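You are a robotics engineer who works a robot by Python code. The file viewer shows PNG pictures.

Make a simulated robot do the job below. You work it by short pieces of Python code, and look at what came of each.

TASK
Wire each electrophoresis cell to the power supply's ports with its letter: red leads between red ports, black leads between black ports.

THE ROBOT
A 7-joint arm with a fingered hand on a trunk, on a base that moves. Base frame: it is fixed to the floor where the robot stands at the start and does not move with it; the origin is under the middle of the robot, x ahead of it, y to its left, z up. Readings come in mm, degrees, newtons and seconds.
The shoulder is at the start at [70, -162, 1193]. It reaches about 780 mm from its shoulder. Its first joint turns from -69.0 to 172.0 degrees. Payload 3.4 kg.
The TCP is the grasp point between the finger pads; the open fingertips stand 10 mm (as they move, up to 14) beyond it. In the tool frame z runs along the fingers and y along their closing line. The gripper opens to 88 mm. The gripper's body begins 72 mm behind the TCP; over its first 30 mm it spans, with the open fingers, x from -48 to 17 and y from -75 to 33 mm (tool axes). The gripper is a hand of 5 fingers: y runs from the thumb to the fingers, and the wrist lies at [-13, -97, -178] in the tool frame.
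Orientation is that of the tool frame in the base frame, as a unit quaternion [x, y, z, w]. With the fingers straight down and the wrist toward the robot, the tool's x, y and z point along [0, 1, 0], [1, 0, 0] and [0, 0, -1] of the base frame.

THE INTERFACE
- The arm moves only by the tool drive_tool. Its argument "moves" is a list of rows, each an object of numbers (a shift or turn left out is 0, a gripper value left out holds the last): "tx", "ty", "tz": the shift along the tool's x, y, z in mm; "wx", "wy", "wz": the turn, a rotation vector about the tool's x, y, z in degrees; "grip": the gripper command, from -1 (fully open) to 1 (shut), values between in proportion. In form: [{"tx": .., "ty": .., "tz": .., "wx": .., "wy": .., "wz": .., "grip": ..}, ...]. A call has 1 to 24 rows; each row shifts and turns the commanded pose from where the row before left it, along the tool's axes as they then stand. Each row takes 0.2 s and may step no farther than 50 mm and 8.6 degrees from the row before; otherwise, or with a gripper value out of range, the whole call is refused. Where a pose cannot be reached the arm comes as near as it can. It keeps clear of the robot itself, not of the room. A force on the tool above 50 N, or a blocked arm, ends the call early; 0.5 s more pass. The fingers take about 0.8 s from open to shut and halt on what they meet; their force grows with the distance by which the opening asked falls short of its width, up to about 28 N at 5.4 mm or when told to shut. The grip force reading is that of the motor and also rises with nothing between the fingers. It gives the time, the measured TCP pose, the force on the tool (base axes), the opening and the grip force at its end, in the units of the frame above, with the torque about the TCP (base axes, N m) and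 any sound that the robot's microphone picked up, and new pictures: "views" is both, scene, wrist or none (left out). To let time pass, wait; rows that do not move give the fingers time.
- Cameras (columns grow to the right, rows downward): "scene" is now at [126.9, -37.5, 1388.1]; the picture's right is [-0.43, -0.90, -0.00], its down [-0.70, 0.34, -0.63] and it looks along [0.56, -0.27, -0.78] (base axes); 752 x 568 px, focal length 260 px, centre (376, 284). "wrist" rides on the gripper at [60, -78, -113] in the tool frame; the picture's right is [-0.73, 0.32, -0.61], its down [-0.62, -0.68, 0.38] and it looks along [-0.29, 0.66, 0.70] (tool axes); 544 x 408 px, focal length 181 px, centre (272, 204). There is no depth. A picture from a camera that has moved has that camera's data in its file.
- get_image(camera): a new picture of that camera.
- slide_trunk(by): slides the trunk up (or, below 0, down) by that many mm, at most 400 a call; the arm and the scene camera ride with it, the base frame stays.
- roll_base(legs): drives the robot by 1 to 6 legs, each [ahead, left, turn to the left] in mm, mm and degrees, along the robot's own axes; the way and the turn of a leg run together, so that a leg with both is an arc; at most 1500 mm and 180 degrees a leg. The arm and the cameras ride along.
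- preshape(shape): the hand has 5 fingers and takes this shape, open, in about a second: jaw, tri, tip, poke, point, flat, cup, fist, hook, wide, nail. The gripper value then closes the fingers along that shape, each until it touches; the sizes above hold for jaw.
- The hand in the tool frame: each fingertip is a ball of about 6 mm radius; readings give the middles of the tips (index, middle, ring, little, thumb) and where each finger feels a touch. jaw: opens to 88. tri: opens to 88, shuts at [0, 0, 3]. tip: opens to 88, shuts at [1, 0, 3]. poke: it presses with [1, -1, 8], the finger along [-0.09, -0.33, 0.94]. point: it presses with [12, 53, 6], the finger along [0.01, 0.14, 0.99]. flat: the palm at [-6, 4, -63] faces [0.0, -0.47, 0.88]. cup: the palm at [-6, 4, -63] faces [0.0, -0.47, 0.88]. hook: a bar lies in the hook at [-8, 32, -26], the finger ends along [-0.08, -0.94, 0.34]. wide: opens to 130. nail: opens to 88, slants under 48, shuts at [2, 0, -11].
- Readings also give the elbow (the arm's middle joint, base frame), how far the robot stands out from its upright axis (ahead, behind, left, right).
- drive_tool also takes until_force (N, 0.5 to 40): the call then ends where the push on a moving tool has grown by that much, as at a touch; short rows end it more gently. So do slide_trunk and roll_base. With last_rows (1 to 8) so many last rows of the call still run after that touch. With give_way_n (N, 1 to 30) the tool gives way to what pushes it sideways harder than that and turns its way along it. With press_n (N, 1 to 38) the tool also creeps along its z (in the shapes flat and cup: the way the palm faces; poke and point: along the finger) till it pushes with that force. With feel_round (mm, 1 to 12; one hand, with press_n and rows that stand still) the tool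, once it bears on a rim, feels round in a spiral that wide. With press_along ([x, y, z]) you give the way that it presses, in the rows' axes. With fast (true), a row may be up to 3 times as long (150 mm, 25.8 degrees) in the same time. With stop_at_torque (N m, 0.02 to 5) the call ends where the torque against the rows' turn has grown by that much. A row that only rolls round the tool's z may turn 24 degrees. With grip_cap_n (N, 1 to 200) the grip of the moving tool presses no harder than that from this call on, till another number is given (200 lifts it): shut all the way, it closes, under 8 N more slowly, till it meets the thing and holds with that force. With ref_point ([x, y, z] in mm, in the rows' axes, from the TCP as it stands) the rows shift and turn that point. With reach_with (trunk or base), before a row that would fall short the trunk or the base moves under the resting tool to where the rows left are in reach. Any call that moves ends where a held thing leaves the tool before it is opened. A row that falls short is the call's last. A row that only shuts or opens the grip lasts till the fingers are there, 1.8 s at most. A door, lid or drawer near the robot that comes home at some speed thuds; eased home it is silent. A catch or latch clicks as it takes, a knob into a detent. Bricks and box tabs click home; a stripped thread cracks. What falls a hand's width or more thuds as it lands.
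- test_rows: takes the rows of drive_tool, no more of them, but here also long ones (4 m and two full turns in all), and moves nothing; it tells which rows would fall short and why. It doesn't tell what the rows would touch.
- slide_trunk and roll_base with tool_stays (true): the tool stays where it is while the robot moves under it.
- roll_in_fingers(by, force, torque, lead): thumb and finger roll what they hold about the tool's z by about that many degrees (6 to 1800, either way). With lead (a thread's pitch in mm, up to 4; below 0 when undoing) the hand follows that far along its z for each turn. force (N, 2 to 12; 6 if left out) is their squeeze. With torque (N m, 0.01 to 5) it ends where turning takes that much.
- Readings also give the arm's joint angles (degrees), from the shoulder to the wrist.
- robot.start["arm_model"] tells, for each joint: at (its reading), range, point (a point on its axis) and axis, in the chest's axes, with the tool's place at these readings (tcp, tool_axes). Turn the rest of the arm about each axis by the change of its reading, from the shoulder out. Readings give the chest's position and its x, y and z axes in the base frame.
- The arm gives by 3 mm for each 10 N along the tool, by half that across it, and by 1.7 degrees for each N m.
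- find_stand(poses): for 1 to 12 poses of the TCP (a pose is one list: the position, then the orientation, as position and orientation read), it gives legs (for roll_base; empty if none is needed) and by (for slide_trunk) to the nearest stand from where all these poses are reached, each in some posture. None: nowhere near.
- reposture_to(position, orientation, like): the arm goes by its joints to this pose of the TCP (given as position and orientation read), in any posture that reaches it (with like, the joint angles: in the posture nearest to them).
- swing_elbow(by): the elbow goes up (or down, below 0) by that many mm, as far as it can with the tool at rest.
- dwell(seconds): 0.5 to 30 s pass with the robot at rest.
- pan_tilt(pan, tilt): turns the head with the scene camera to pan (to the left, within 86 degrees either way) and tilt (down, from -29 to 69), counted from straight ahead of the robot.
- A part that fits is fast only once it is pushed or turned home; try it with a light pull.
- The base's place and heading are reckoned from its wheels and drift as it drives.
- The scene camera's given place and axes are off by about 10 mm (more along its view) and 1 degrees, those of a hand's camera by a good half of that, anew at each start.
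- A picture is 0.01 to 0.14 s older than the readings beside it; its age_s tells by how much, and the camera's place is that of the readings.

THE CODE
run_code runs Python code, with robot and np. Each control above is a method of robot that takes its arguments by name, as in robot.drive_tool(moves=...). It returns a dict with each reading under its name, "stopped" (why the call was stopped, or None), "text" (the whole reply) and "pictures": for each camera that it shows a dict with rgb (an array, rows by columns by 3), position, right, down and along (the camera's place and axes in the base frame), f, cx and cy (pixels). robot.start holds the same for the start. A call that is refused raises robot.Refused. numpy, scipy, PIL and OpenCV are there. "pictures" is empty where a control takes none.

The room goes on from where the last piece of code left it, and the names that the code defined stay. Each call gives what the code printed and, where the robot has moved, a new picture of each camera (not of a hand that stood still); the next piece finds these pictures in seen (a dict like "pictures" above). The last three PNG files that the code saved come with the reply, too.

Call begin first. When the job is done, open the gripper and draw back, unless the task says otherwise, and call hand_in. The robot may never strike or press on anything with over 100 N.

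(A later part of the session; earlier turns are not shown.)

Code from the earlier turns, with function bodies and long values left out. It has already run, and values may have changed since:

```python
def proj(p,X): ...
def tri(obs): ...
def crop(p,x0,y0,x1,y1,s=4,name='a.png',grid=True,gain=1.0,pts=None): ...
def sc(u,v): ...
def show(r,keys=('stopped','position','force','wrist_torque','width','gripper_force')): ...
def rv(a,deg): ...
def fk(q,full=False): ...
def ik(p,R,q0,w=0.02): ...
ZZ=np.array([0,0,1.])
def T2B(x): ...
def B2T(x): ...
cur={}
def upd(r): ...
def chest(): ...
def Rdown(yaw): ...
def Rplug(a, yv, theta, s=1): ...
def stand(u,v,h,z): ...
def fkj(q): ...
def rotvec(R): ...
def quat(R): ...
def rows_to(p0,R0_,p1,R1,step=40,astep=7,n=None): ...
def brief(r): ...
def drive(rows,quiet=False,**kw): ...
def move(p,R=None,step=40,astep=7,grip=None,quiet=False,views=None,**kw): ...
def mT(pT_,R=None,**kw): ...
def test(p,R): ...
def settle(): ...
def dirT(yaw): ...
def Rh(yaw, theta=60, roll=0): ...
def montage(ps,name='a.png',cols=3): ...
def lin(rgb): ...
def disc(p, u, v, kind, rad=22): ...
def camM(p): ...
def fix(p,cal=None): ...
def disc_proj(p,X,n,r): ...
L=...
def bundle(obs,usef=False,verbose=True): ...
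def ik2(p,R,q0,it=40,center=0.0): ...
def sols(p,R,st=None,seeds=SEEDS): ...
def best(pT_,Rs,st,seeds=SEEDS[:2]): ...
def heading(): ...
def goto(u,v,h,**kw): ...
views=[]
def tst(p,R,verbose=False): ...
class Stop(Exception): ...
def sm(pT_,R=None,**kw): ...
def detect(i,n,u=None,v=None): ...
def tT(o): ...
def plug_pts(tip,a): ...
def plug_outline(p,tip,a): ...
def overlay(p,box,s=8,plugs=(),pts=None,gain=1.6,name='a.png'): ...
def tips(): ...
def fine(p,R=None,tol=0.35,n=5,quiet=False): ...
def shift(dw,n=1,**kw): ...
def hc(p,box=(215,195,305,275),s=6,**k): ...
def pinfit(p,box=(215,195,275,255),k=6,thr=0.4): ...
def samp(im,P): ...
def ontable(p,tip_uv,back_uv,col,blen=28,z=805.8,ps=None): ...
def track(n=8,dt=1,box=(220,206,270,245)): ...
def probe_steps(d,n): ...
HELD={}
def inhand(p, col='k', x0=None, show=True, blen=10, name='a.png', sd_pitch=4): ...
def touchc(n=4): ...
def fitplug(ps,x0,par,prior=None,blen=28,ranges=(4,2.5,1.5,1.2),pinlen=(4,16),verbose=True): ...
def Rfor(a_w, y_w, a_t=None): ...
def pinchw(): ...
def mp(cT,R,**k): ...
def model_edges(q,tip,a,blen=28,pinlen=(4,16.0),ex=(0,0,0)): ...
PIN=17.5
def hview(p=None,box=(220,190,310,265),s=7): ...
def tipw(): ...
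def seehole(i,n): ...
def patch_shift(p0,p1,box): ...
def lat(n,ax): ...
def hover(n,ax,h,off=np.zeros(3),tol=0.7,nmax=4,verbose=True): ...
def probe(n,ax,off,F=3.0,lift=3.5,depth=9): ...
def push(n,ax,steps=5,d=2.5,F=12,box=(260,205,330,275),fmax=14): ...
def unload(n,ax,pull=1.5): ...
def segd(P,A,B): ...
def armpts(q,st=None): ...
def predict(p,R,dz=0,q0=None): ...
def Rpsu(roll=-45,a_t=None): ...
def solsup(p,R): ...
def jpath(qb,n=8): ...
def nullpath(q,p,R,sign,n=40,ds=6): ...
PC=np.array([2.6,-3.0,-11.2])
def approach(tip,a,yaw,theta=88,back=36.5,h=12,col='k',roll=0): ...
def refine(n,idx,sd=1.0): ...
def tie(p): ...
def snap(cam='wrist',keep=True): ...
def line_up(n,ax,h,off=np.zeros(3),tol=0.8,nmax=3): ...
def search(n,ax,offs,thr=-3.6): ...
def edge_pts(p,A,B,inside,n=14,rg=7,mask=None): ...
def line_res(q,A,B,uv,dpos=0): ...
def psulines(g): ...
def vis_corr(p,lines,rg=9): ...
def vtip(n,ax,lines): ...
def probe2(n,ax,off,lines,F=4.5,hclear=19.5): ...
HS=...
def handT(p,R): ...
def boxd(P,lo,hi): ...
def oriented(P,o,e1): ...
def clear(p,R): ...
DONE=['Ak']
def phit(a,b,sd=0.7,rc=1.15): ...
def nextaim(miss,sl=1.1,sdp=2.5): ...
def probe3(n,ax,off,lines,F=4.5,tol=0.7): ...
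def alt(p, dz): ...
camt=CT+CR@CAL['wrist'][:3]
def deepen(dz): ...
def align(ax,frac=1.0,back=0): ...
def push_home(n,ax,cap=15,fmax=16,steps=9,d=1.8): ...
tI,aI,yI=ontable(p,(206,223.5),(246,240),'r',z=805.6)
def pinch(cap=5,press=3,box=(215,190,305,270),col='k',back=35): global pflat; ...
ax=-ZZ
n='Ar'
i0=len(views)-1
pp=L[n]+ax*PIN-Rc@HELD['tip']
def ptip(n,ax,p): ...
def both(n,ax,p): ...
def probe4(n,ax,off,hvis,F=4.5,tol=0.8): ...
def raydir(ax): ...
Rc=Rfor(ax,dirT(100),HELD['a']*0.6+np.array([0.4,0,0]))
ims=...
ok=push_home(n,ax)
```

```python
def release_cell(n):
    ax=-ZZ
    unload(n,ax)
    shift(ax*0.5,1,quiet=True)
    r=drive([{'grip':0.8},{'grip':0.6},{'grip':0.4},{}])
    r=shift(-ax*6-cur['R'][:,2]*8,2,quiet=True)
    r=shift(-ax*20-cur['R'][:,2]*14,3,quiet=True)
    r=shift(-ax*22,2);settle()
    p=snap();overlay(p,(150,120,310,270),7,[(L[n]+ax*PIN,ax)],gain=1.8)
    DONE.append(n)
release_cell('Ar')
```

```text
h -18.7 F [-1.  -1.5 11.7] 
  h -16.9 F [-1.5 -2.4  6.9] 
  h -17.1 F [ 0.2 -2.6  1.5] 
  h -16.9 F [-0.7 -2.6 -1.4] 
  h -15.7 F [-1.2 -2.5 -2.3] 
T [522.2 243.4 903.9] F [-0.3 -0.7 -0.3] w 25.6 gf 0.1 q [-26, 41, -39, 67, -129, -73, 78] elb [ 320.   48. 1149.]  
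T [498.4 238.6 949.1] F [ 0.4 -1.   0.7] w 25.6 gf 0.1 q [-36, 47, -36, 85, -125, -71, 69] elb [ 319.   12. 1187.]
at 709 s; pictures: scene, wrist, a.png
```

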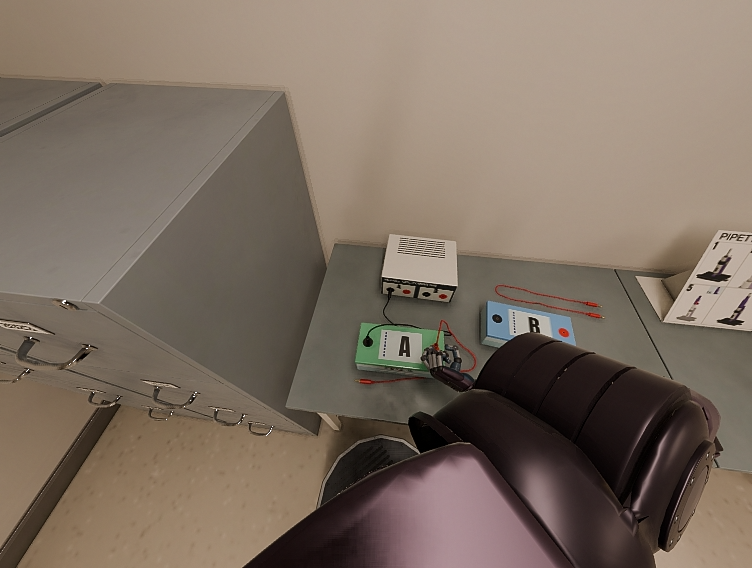

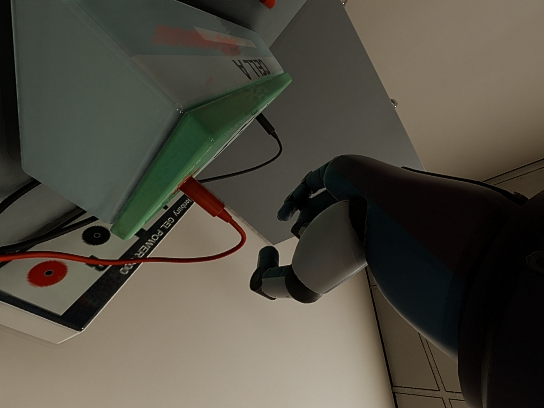

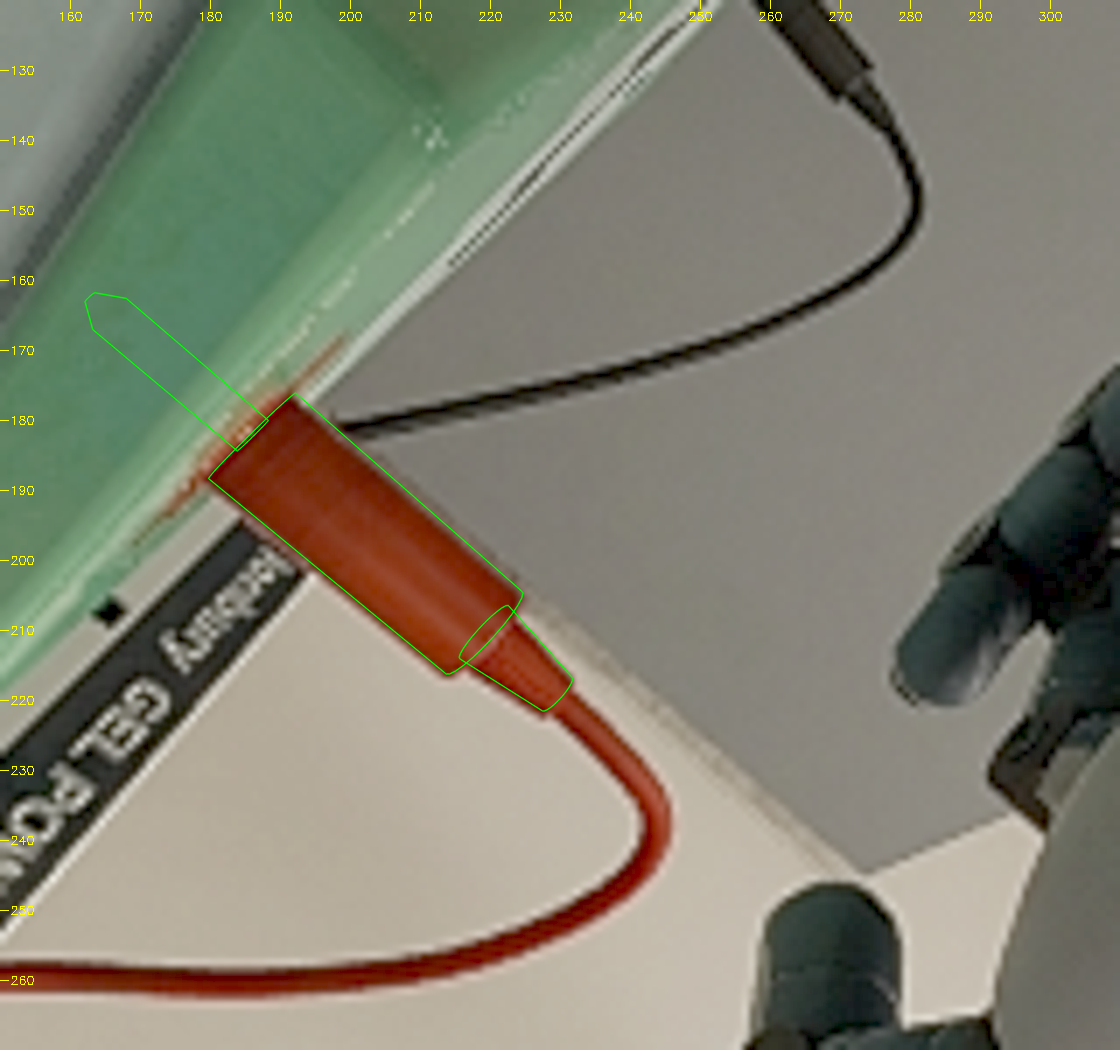

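```python
try:
    sm((470,240,1000),quiet=True)
    sm((430,300,980),Rplug(dirT(130)-0.8*ZZ,dirT(45),80),quiet=True)
    sm((385,385,900),Rh(90,70,15));settle()
except Stop: pass
r=upd(robot.preshape(shape='poke'));print(r['fingertips']);settle()
p=snap();q=fix(p);tI,aI,yI=ontable(p,proj(q,tI),proj(q,tI-aI*55),'r',z=805.6)
overlay(p,(150,150,330,300),6,[(tI,aI)],tips(),gain=1.6)
```

```text
T [382.9 383.8 902.6] F [-0.3  0.3 -0.1] w 25.6 gf 0.0 q [-42, 10, -20, 116, -64, -45, 102] elb [ 149.   91. 1134.]  
   err [-2.1 -1.2  2.6] [0.3 0.2 0. ]
[[1.4, 4.1, 3.9], [-7.6, -3.6, -37.2], [-21.5, -5.9, -41.2], [-31.9, -5.7, -45.2], [9.6, 0.8, -32.3]]
fit med px 0.11 n [56] dims [-0.17  0.19 -0.18]
plug tip [421.73 447.97] yaw 91.8
at 718 s; pictures: scene, wrist, a.png
```

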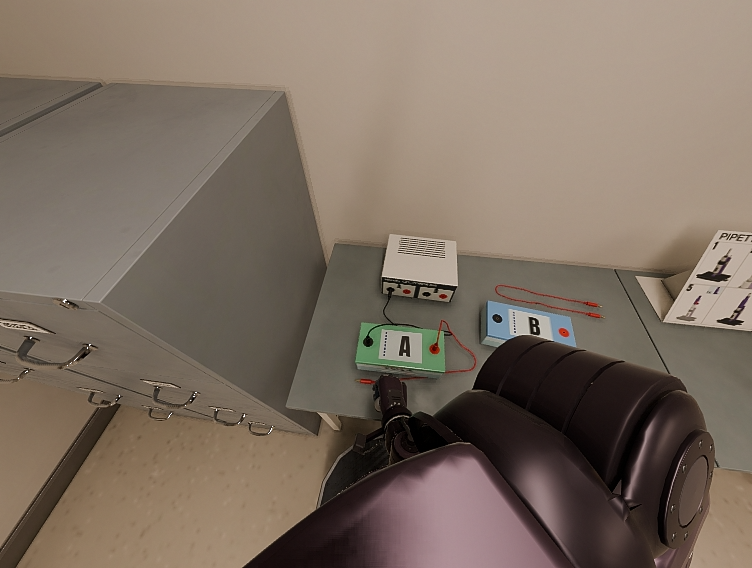

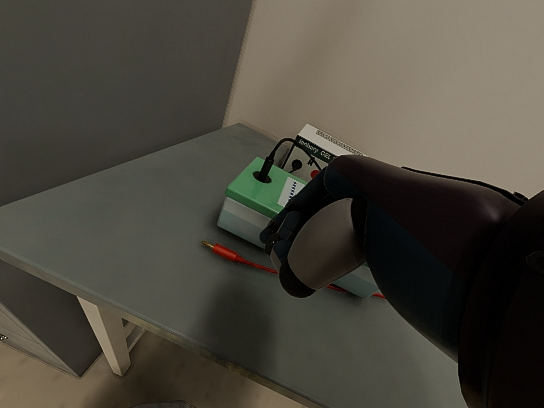

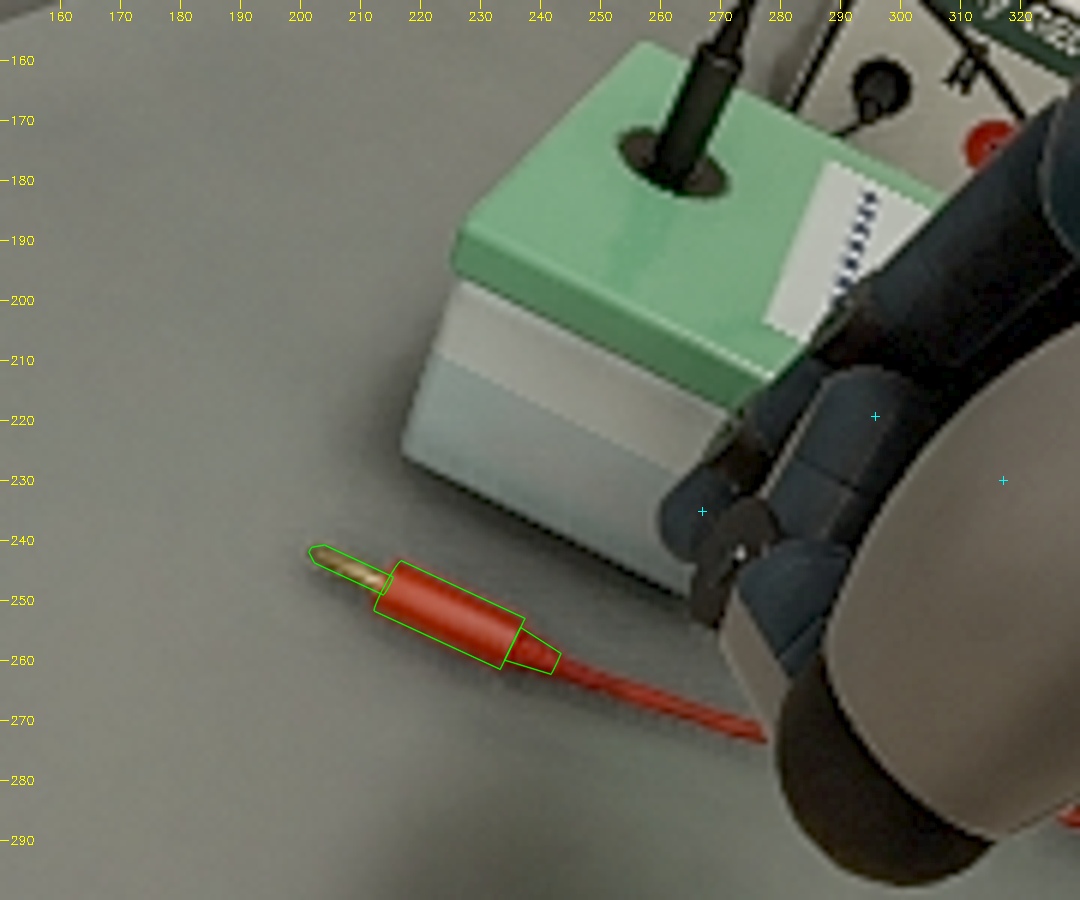

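```python
Rk=Rh(92,85,19);FT=np.array([1.4,4.1,3.9])
cT=B2T(tI-aI*36);print(cT)
def mf(T_,**k): return sm(B2T(T2B(T_)-Rk@FT),Rk,**k)
mf((cT[0]+8,cT[1],850));mf((cT[0]+14,cT[1],825),until_force=3,step=3)
r=mf((cT[0]+14,cT[1],808.5),until_force=2.5,step=1.5);print(r.get('touch'))
p=snap();i1=overlay(p,(200,180,320,290),6,[(tI,aI)],tips(),gain=1.8,name='a.png')
```

```text
[422.88 411.98 805.6 ]
T [424.6 412.7 850.4] F [-0.5  0.1 -0.8] w 0.0 gf 0.0 q [-24, 11, -30, 99, -64, -62, 98] elb [ 214.  149. 1092.]  
   err [-1.2  2.7 -1.8] [-0.1  0.1  0.1]
T [426.1 412.8 849.1] F [-0.7  0.6 -0.3] w 0.0 gf 0.1 q [-23, 12, -31, 98, -63, -63, 99] elb [ 220.  146. 1090.] stopped in row 3: the force on the tool changed by as much as was asked; the commanded pose now lies on the row's line, as far along as the tool got ['touch: [-, [-10.4, 32.9, -19.5], -, -, -]', "stopped in row 3: the force on the tool changed by as much as was asked; the commanded pose now lies on the row's line, as far along as the tool got"]
   err [-5.7  2.7 21.9] [ 0.1 -0.1 -0. ]
T [426.5 412.5 849.2] F [-1.6  0.4  0.3] w 0.0 gf 0.0 q [-23, 12, -30, 98, -63, -63, 99] elb [ 217.  146. 1091.] stopped in row 2: the force on the tool changed by as much as was asked; the commanded pose now lies on the row's line, as far along as the tool got ['touch: [-, [-10.2, 31.7, -20.4], -, -, -]', "stopped in row 2: the force on the tool changed by as much as was asked; the commanded pose now lies on the row's line, as far along as the tool got"]
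   err [-5.4  2.4 38.5] [ 0.1 -0.1 -0. ]
[None, [-10.2, 31.7, -20.4], None, None, None]
at 721 s; pictures: scene, wrist, a.png
```

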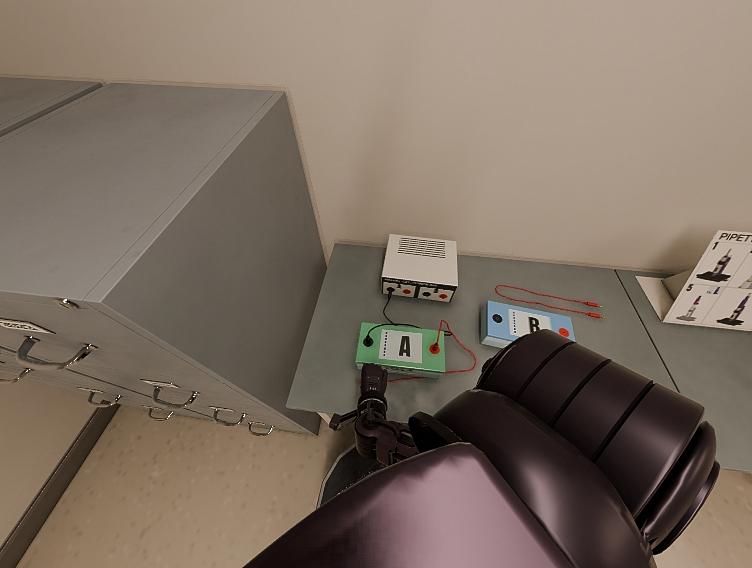

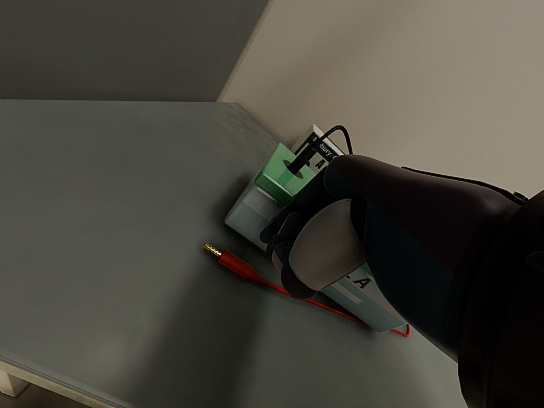

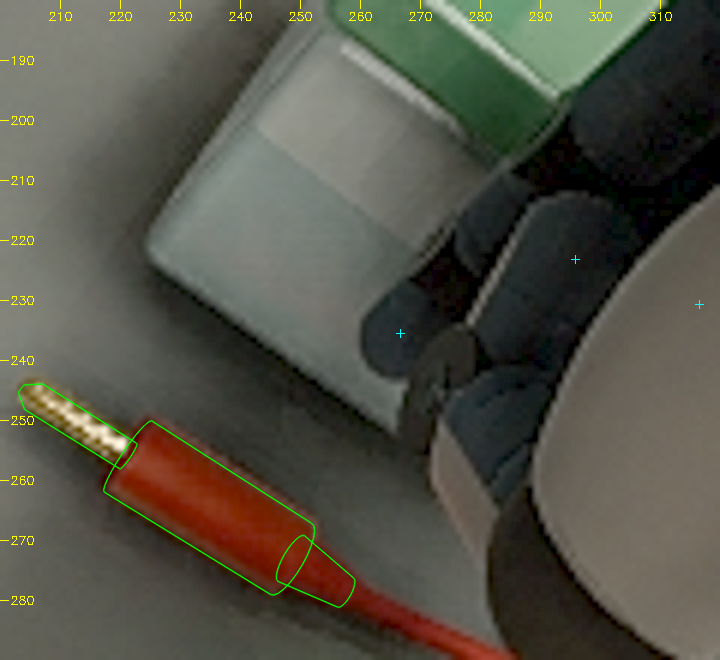

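```python
HS[5]=[-9,26,-25,9];HS[7]=[-23,26,-29,9];HS[9]=[-37,21,-35,9]
shift(T2B((-10,0,0)),2)
Rk=Rh(92,85,27)
mf((cT[0]-3,cT[1],845));mf((cT[0]+2,cT[1],820),until_force=3,step=3)
r=mf((cT[0]+14,cT[1],818),until_force=2.5,step=2)
if not r['stopped']: r=mf((cT[0]+14,cT[1],808.5),until_force=2.5,step=1.5)
print(r.get('touch'),B2T(tips()[0]))
p=snap();i1=overlay(p,(200,180,320,290),6,[(tI,aI)],tips(),gain=1.8,name='a.png')
```

```text
T [416.3 411.3 848.6] F [-0.2  0.   0.5] w 0.0 gf 0.0 q [-24, 11, -31, 99, -64, -63, 100] elb [ 209.  146. 1093.]  
T [414.8 409.9 847. ] F [-0.3  0.6 -0.1] w 0.0 gf 0.0 q [-24, 10, -34, 92, -78, -65, 110] elb [ 207.  154. 1089.]  
   err [ 0.2 -0.1  0.5] [-0.2 -0.3 -0. ]
T [419.6 410.3 822.2] F [ 0.   0.7 -0.3] w 0.0 gf 0.0 q [-21, 9, -33, 84, -78, -63, 115] elb [ 212.  167. 1083.]  
   err [0.1 0.3 0.7] [-0.2  0.4 -0.1]
T [433.3 411.8 819. ] F [-0.3  0.3  0.8] w 0.0 gf 0.1 q [-20, 9, -33, 83, -78, -62, 115] elb [ 219.  168. 1082.]  
   err [ 1.7  1.7 -0.5] [-0.1 -0.2 -0.1]
T [429.4 408.3 808.7] F [0.1 0.2 0.1] w 0.0 gf 0.0 q [-19, 9, -33, 80, -79, -62, 119] elb [ 219.  174. 1079.]  
   err [-2.2 -1.8 -1.3] [ 0.6 -0.3  0. ]
None [430.77 410.53 806.85]
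at 728 s; pictures: scene, wrist, a.png
```

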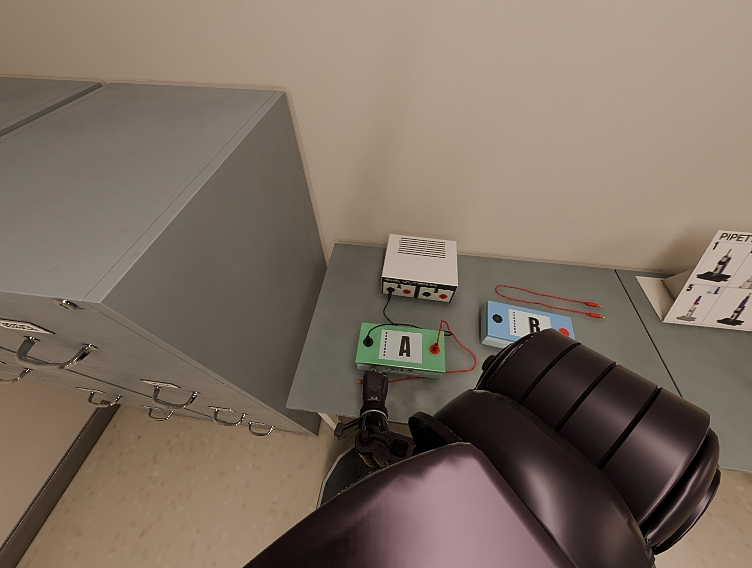

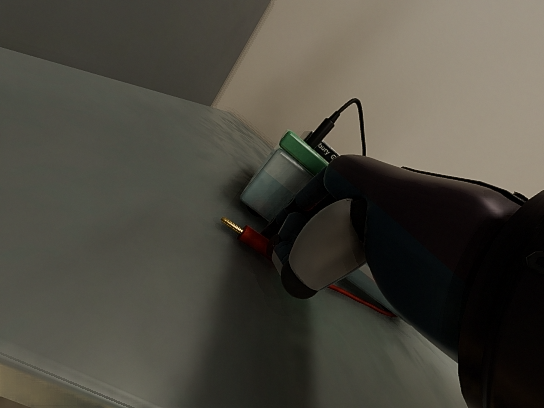

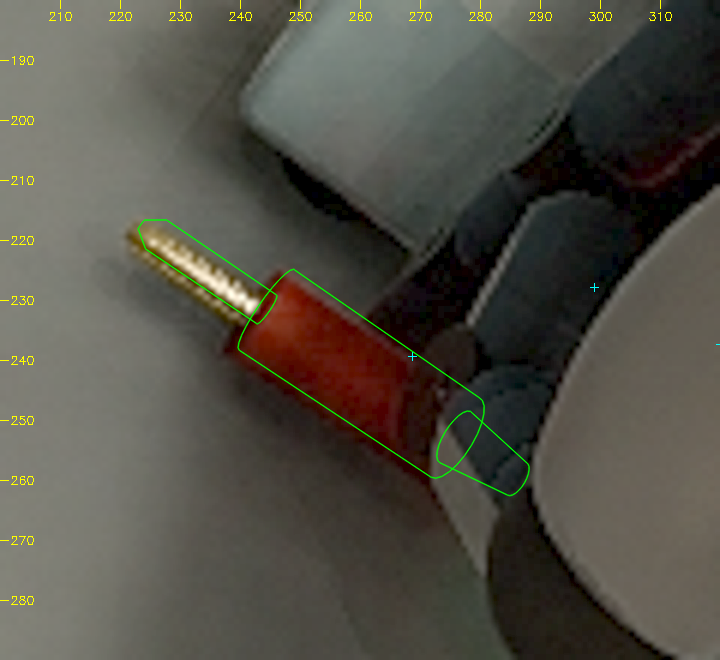

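```python
r=shift(T2B((-28,0,0)),14,until_force=4)
r=shift(T2B((3,0,0)),1,quiet=True);r=shift([0,0,50],4)
sm((380,385,890),Rh(90,75))
r=upd(robot.preshape(shape='nail'));drive([{'grip':0.5},{}]);settle()
p=snap();crop(p,120,140,340,320,5,'a.png',gain=1.5)
```

```text
T [402.9 409.4 808.7] F [-0.9  0.1  0.5] w 0.0 gf 0.1 q [-21, 8, -35, 80, -82, -64, 120] elb [ 208.  170. 1084.]  
T [404.3 408.9 859.3] F [ 0.   0.1 -0.7] w 0.0 gf 0.1 q [-26, 9, -33, 96, -78, -65, 108] elb [ 198.  146. 1094.]  
T [380.  385.4 890.6] F [-0.5  0.4 -0.4] w 0.0 gf 0.2 q [-34, 20, -26, 122, -35, -63, 91] elb [ 219.   80. 1124.]  
   err [0.  0.4 0.6] [-0.1  0.3  0.2]
T [380.3 385.  890.4] F [-0.  -0.1  0.1] w 21.9 gf 0.1 q [-34, 21, -26, 122, -35, -63, 91] elb [ 219.   80. 1124.]
at 739 s; pictures: scene, wrist, a.png
```

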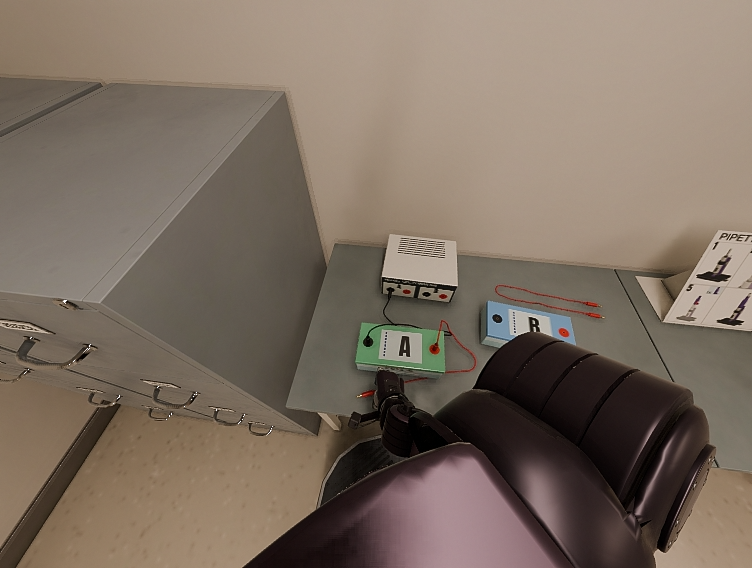

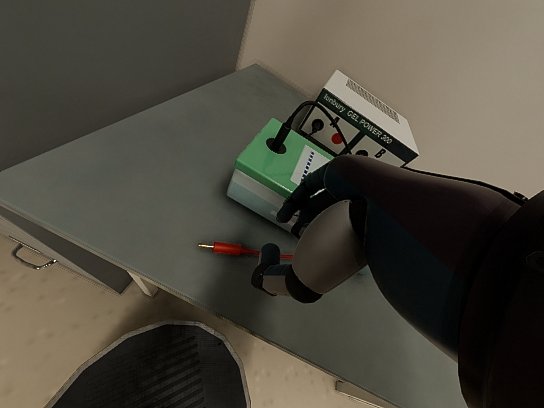

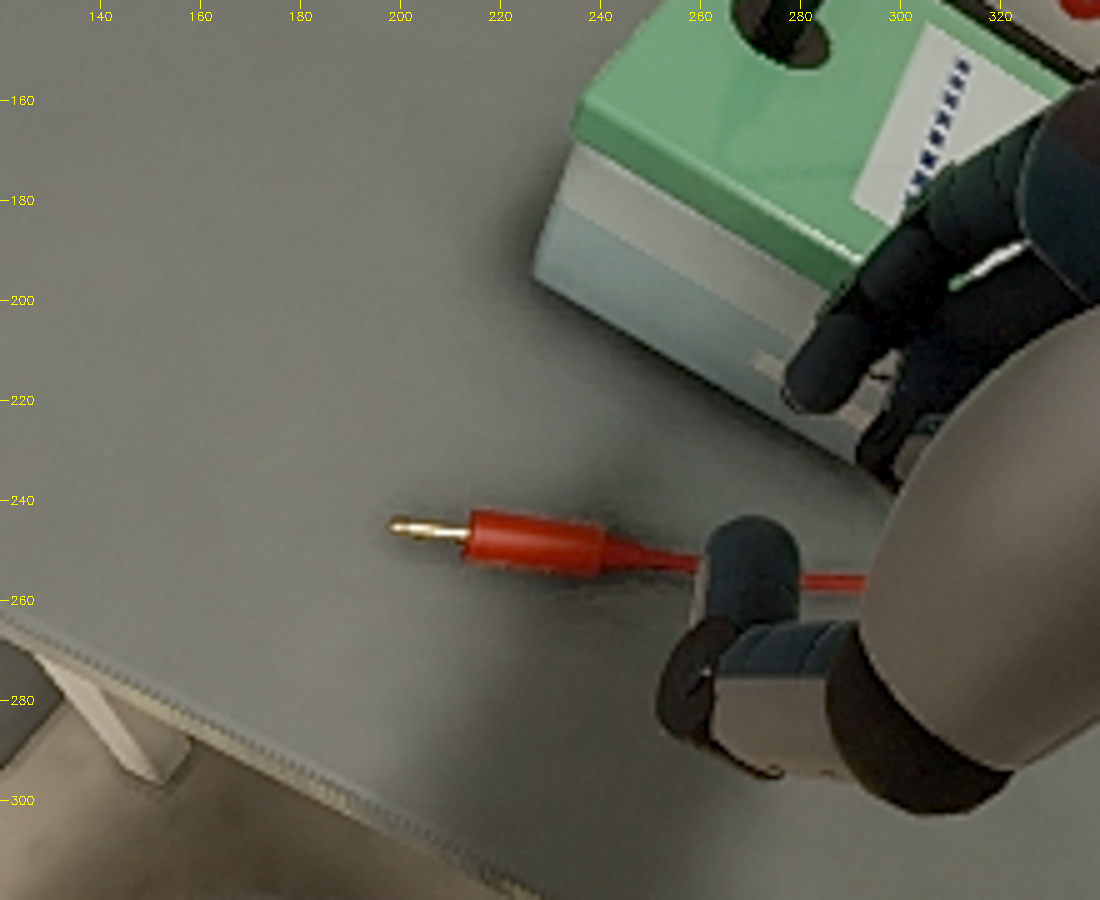

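```python
import inspect
tI,aI,yI=ontable(p,(197.5,245),(250,251.5),'r',z=805.6)
print(B2T(tI),B2T(aI),yI)
brief(cur['r']) if 'r' in cur else print(cur.keys())
```

```text
fit med px 0.16 n [56] dims [-0.15  0.14 -0.16]
plug tip [378.54 437.48] yaw 112.8
[378.54 437.48 805.6 ] [-0.39  0.92  0.  ] 112.80129396429604
dict_keys(['stopped', 'text', 'clock', 'position', 'orientation', 'force', 'mean force', 'wrist_torque', 'width', 'gripper_force', 'shape', 'fingertips', 'joint angles', 'elbow', "joints allow a turn about the tool's z of", 'trunk travel left (down, up)', 'robot x, y, heading', 'stands out', 'chest position', 'chest axes', 'head pan, tilt', 'p', 'R', 'cut short', 'out of reach, approached as far as the arm can', 'touch', 'stopped in row 13', 'stopped in row 16', 'stopped in row 14', 'stopped in row 3', 'stopped in row 15', 'heard', 'stopped in row 6', 'stopped in row 11', 'stopped in row 9', 'stopped in row 8', 'stopped in row 7', 'stopped in row 4', 'stopped in row 10', 'stopped in row 2'])
at 739 s; pictures: none, as the robot has not moved
```

```python
Rp=Rh(yI,88);tg=tI-aI*36.5-Rp@PC
print(B2T(tg),clear(tg,Rp))
for b in (-0,):
    print(tst(tg+[0,0,30],Rp).get('would fall short'))
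s=snap('scene');p=snap()
from PIL import Image
Image.fromarray(s['rgb']).resize((1504,1136)).save('s.png')
Image.fromarray(p['rgb']).resize((1088,816)).save('w.png')
```

```text
[396.31 402.96 794.32] {'table': (-3, 0), 'cellA': (12, 9)}
None
at 739 s; pictures: scene, wrist, s.png, w.png
```

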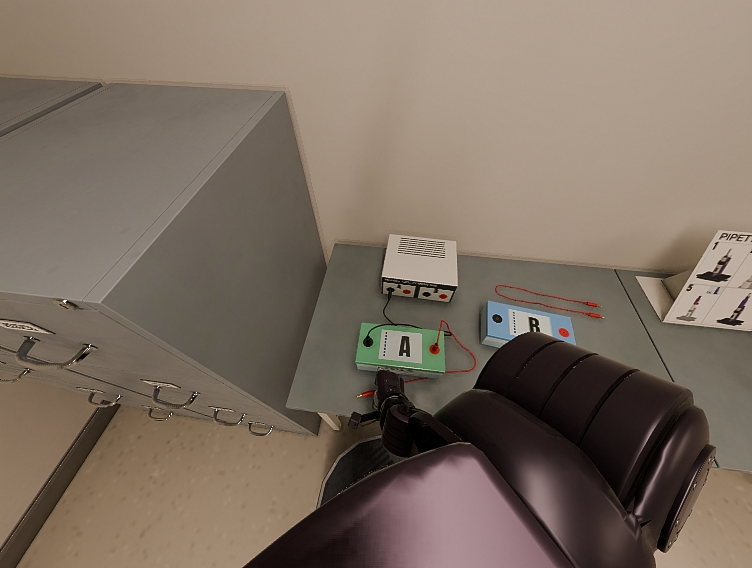

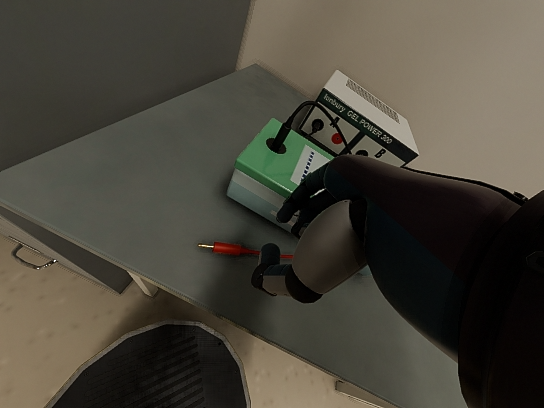

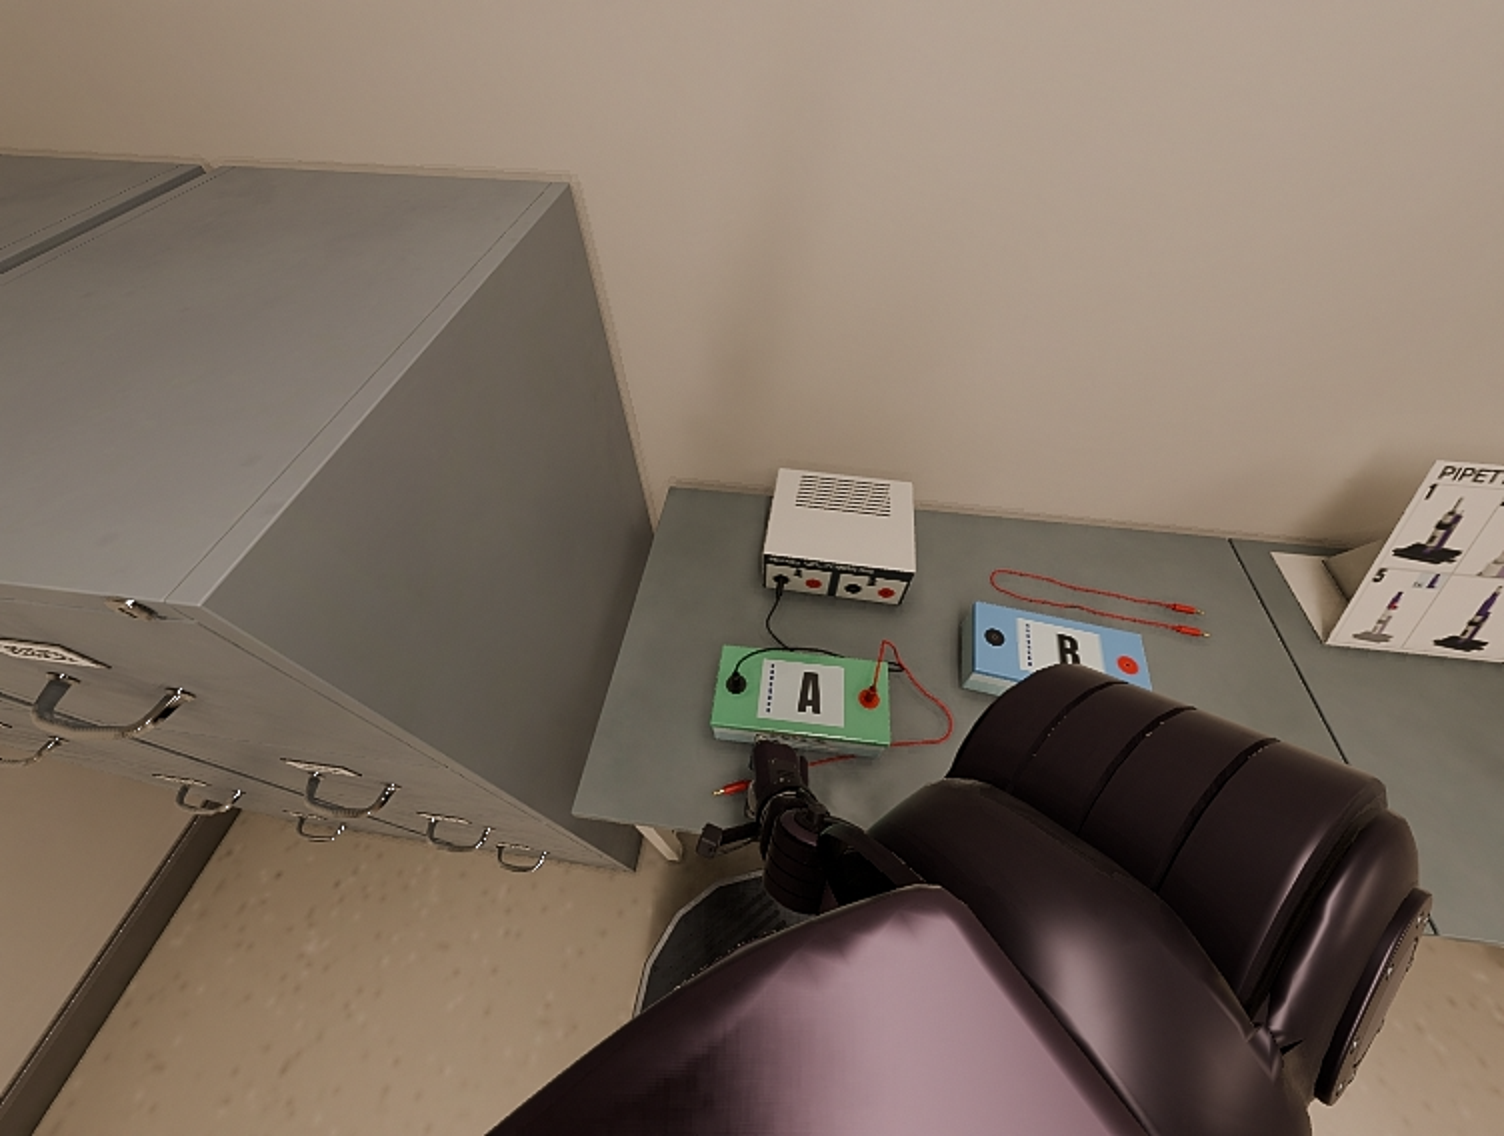

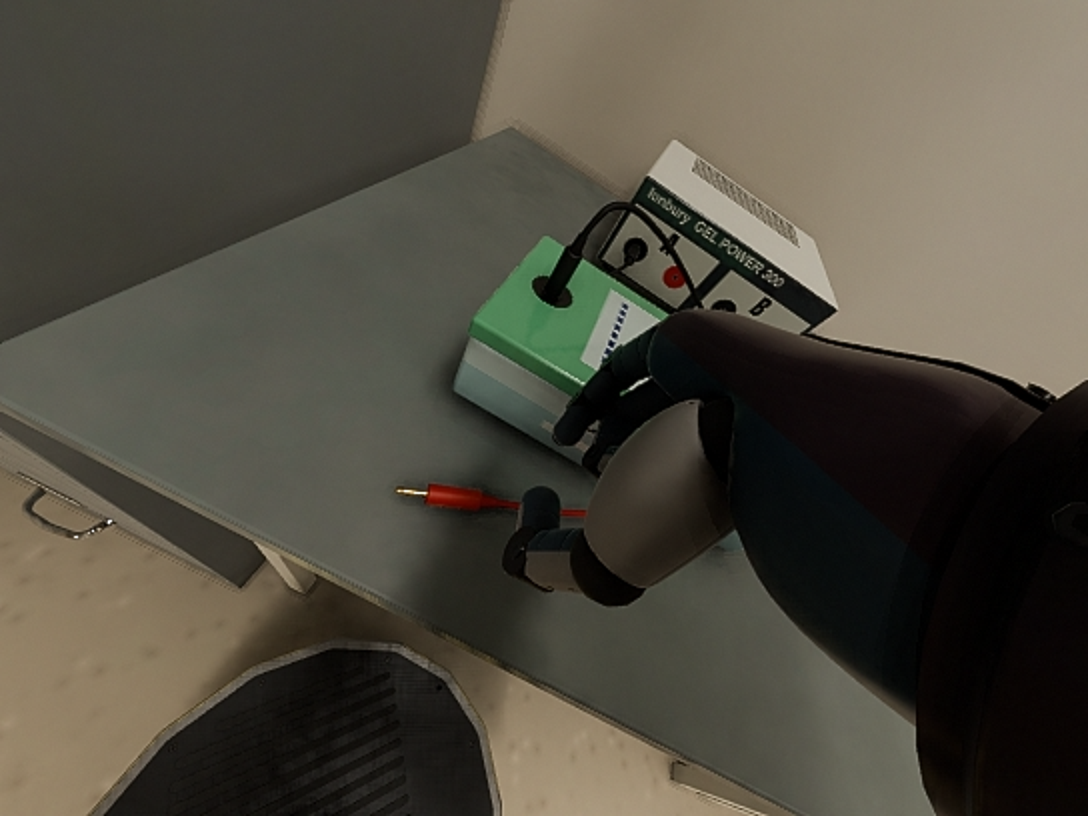

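```python
tg,Rp=approach(tI,aI,yI,col='r')
```

```text
fit med px 0.12 n [34] dims [-0.24  0.41  0.21]
plug tip [378.84 436.44] yaw 114.2
T [395.8 401.8 806. ] F [-0.5 -0.3  0.1] w 22.0 gf 0.1 q [-20, 24, -36, 100, -31, -54, 77] elb [ 277.  118. 1099.]  
   err [-0.8 -0.1 -0.3] [-0.1  0.2  0.3]
fit med px 0.1 n [34] dims [-0.12  0.35  0.46]
plug tip [378.71 436.67] yaw 113.9
T [397.4 401.2 805.3] F [-0.4 -0.3  0.2] w 22.0 gf 0.1 q [-20, 24, -36, 100, -31, -54, 78] elb [ 275.  119. 1100.]  
   err [ 0.9 -0.9 -1. ] [ 0.   0.2 -0.2]
plug at pinch, tool frame [  3.73  -3.55 -11.14] [1.7, 17.0, -11.1] [2.2, -17.7, -11.6]
at 743 s; pictures: scene, wrist, a.png
```

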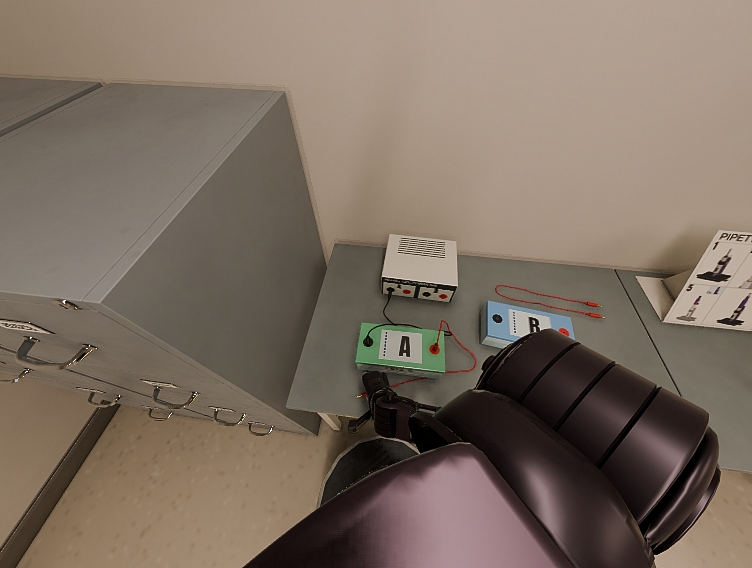

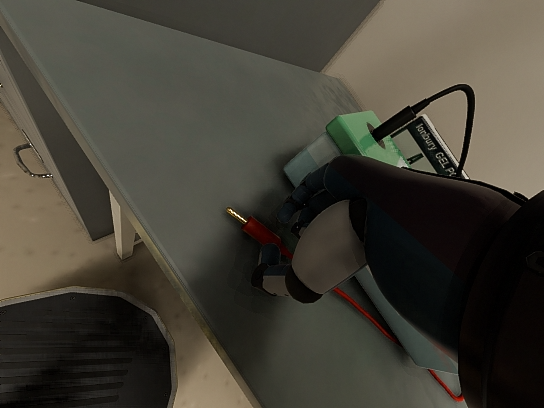

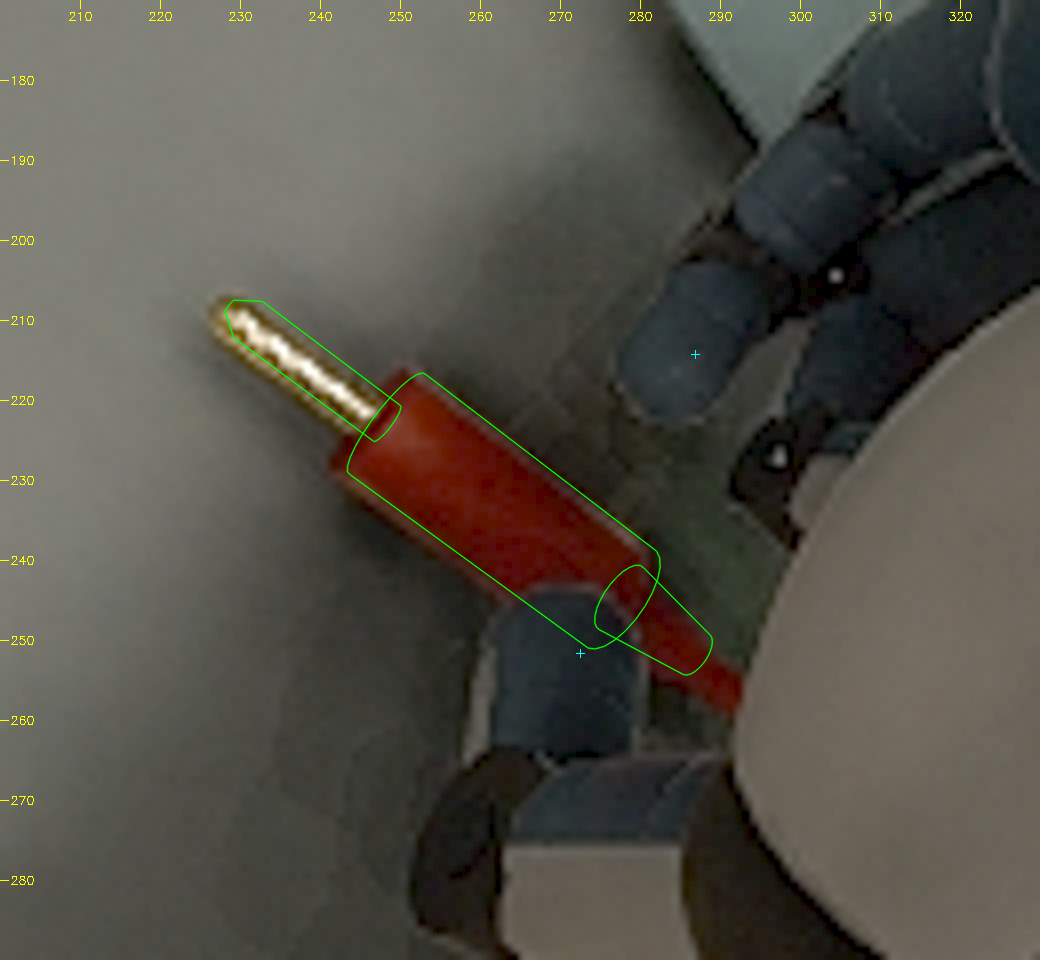

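```python
print(PC);pinch(press=3.5,col='r')
```

```text
[  2.6  -3.  -11.2]
down [396.3  402.91 795.1 ] stopped in row 13: t [[4.5, 14.5, -4.1], None, None, None, None]
T [394.5 404.  794.9] F [-0.1  0.9  2.6] w 22.1 gf 0.1 q [-20, 23, -36, 97, -33, -52, 79] elb [ 271.  119. 1094.]  ['touch: [[5.5, 13.0, -3.4], -, -, -, -]']
T [396.1 403.3 794. ] F [0.1 1.2 4.1] w 9.2 gf 5.1 q [-20, 22, -35, 96, -33, -51, 79] elb [ 271.  122. 1096.]  ['touch: [[5.3, 7.3, -8.3], -, -, -, [1.3, -8.2, -9.8]]']
[3.2, 7.8, -11.2] [2.2, -11.8, -12.2]
T [394.8 402.5 804.9] F [ 0.3  0.1 -0.4] w 7.4 gf 10.2 q [-20, 23, -35, 100, -32, -54, 77] elb [ 269.  118. 1095.]  ['touch: [[2.6, 3.9, -11.1], -, -, -, [2.2, -6.7, -12.3]]']
pinch point [  2.66  -1.49 -11.62]
   held [ -2.9 -11.6  36.6   3.1  -1.1] tip [39.2 -3.6 -9.6] touch [3.2, 3.6, -11.1] [2.0, -6.8, -12.0] w 7.1
at 752 s; pictures: scene, wrist, a.png
```

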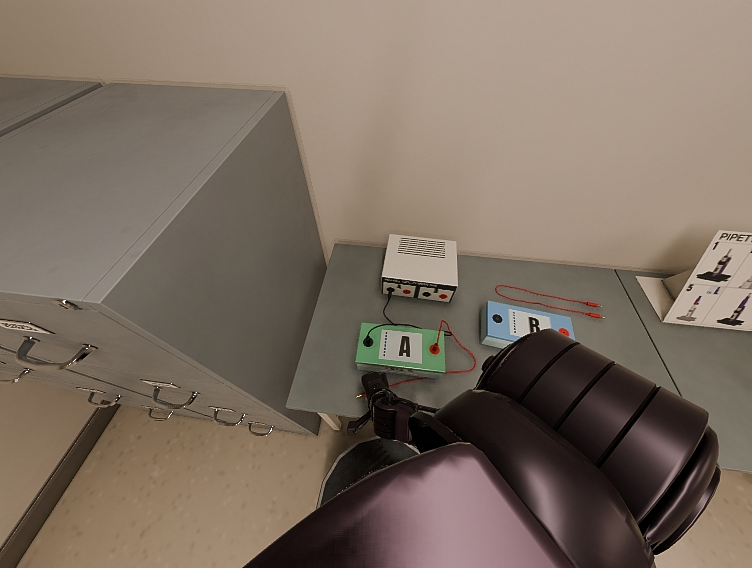

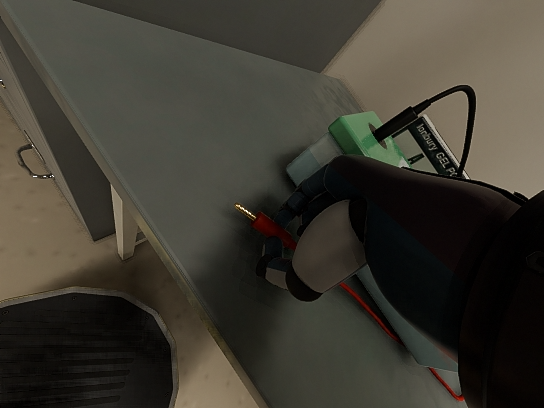

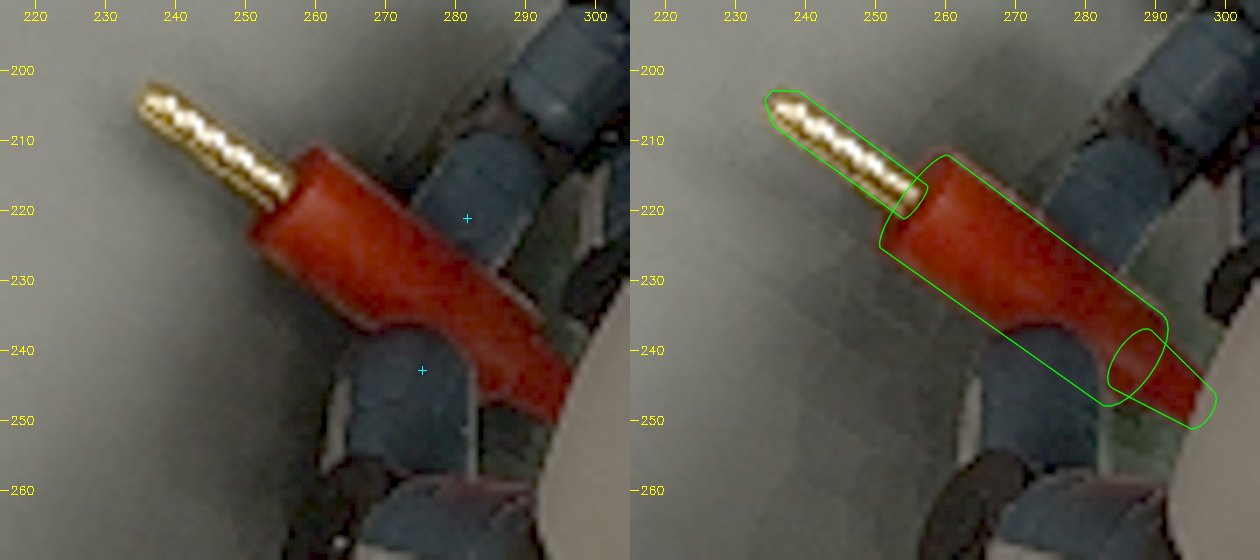

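```python
sm([385,395,860],step=15,astep=4);ims=[hview()]
print(cur['trunk travel left (down, up)'],B2T(cur['chest position']))
```

```text
T [385.4 393.7 860.5] F [0.2 0.6 0.2] w 7.1 gf 10.0 q [-25, 26, -34, 115, -29, -63, 72] elb [ 267.   89. 1114.]  ['touch: [[3.0, 4.2, -11.5], -, -, -, [1.2, -6.8, -12.0]]']
   err [ 0.4 -1.3  0.5] [0. 0. 0.]
   held [ -2.6 -11.4  36.6   1.9  -1.3] tip [ 39.2  -3.5 -10.2] touch [3.0, 4.2, -11.5] [1.2, -6.8, -12.0] w 7.1
[-866.0, 74.0] [  98.75  320.47 1378.2 ]
at 753 s; pictures: scene, wrist
```

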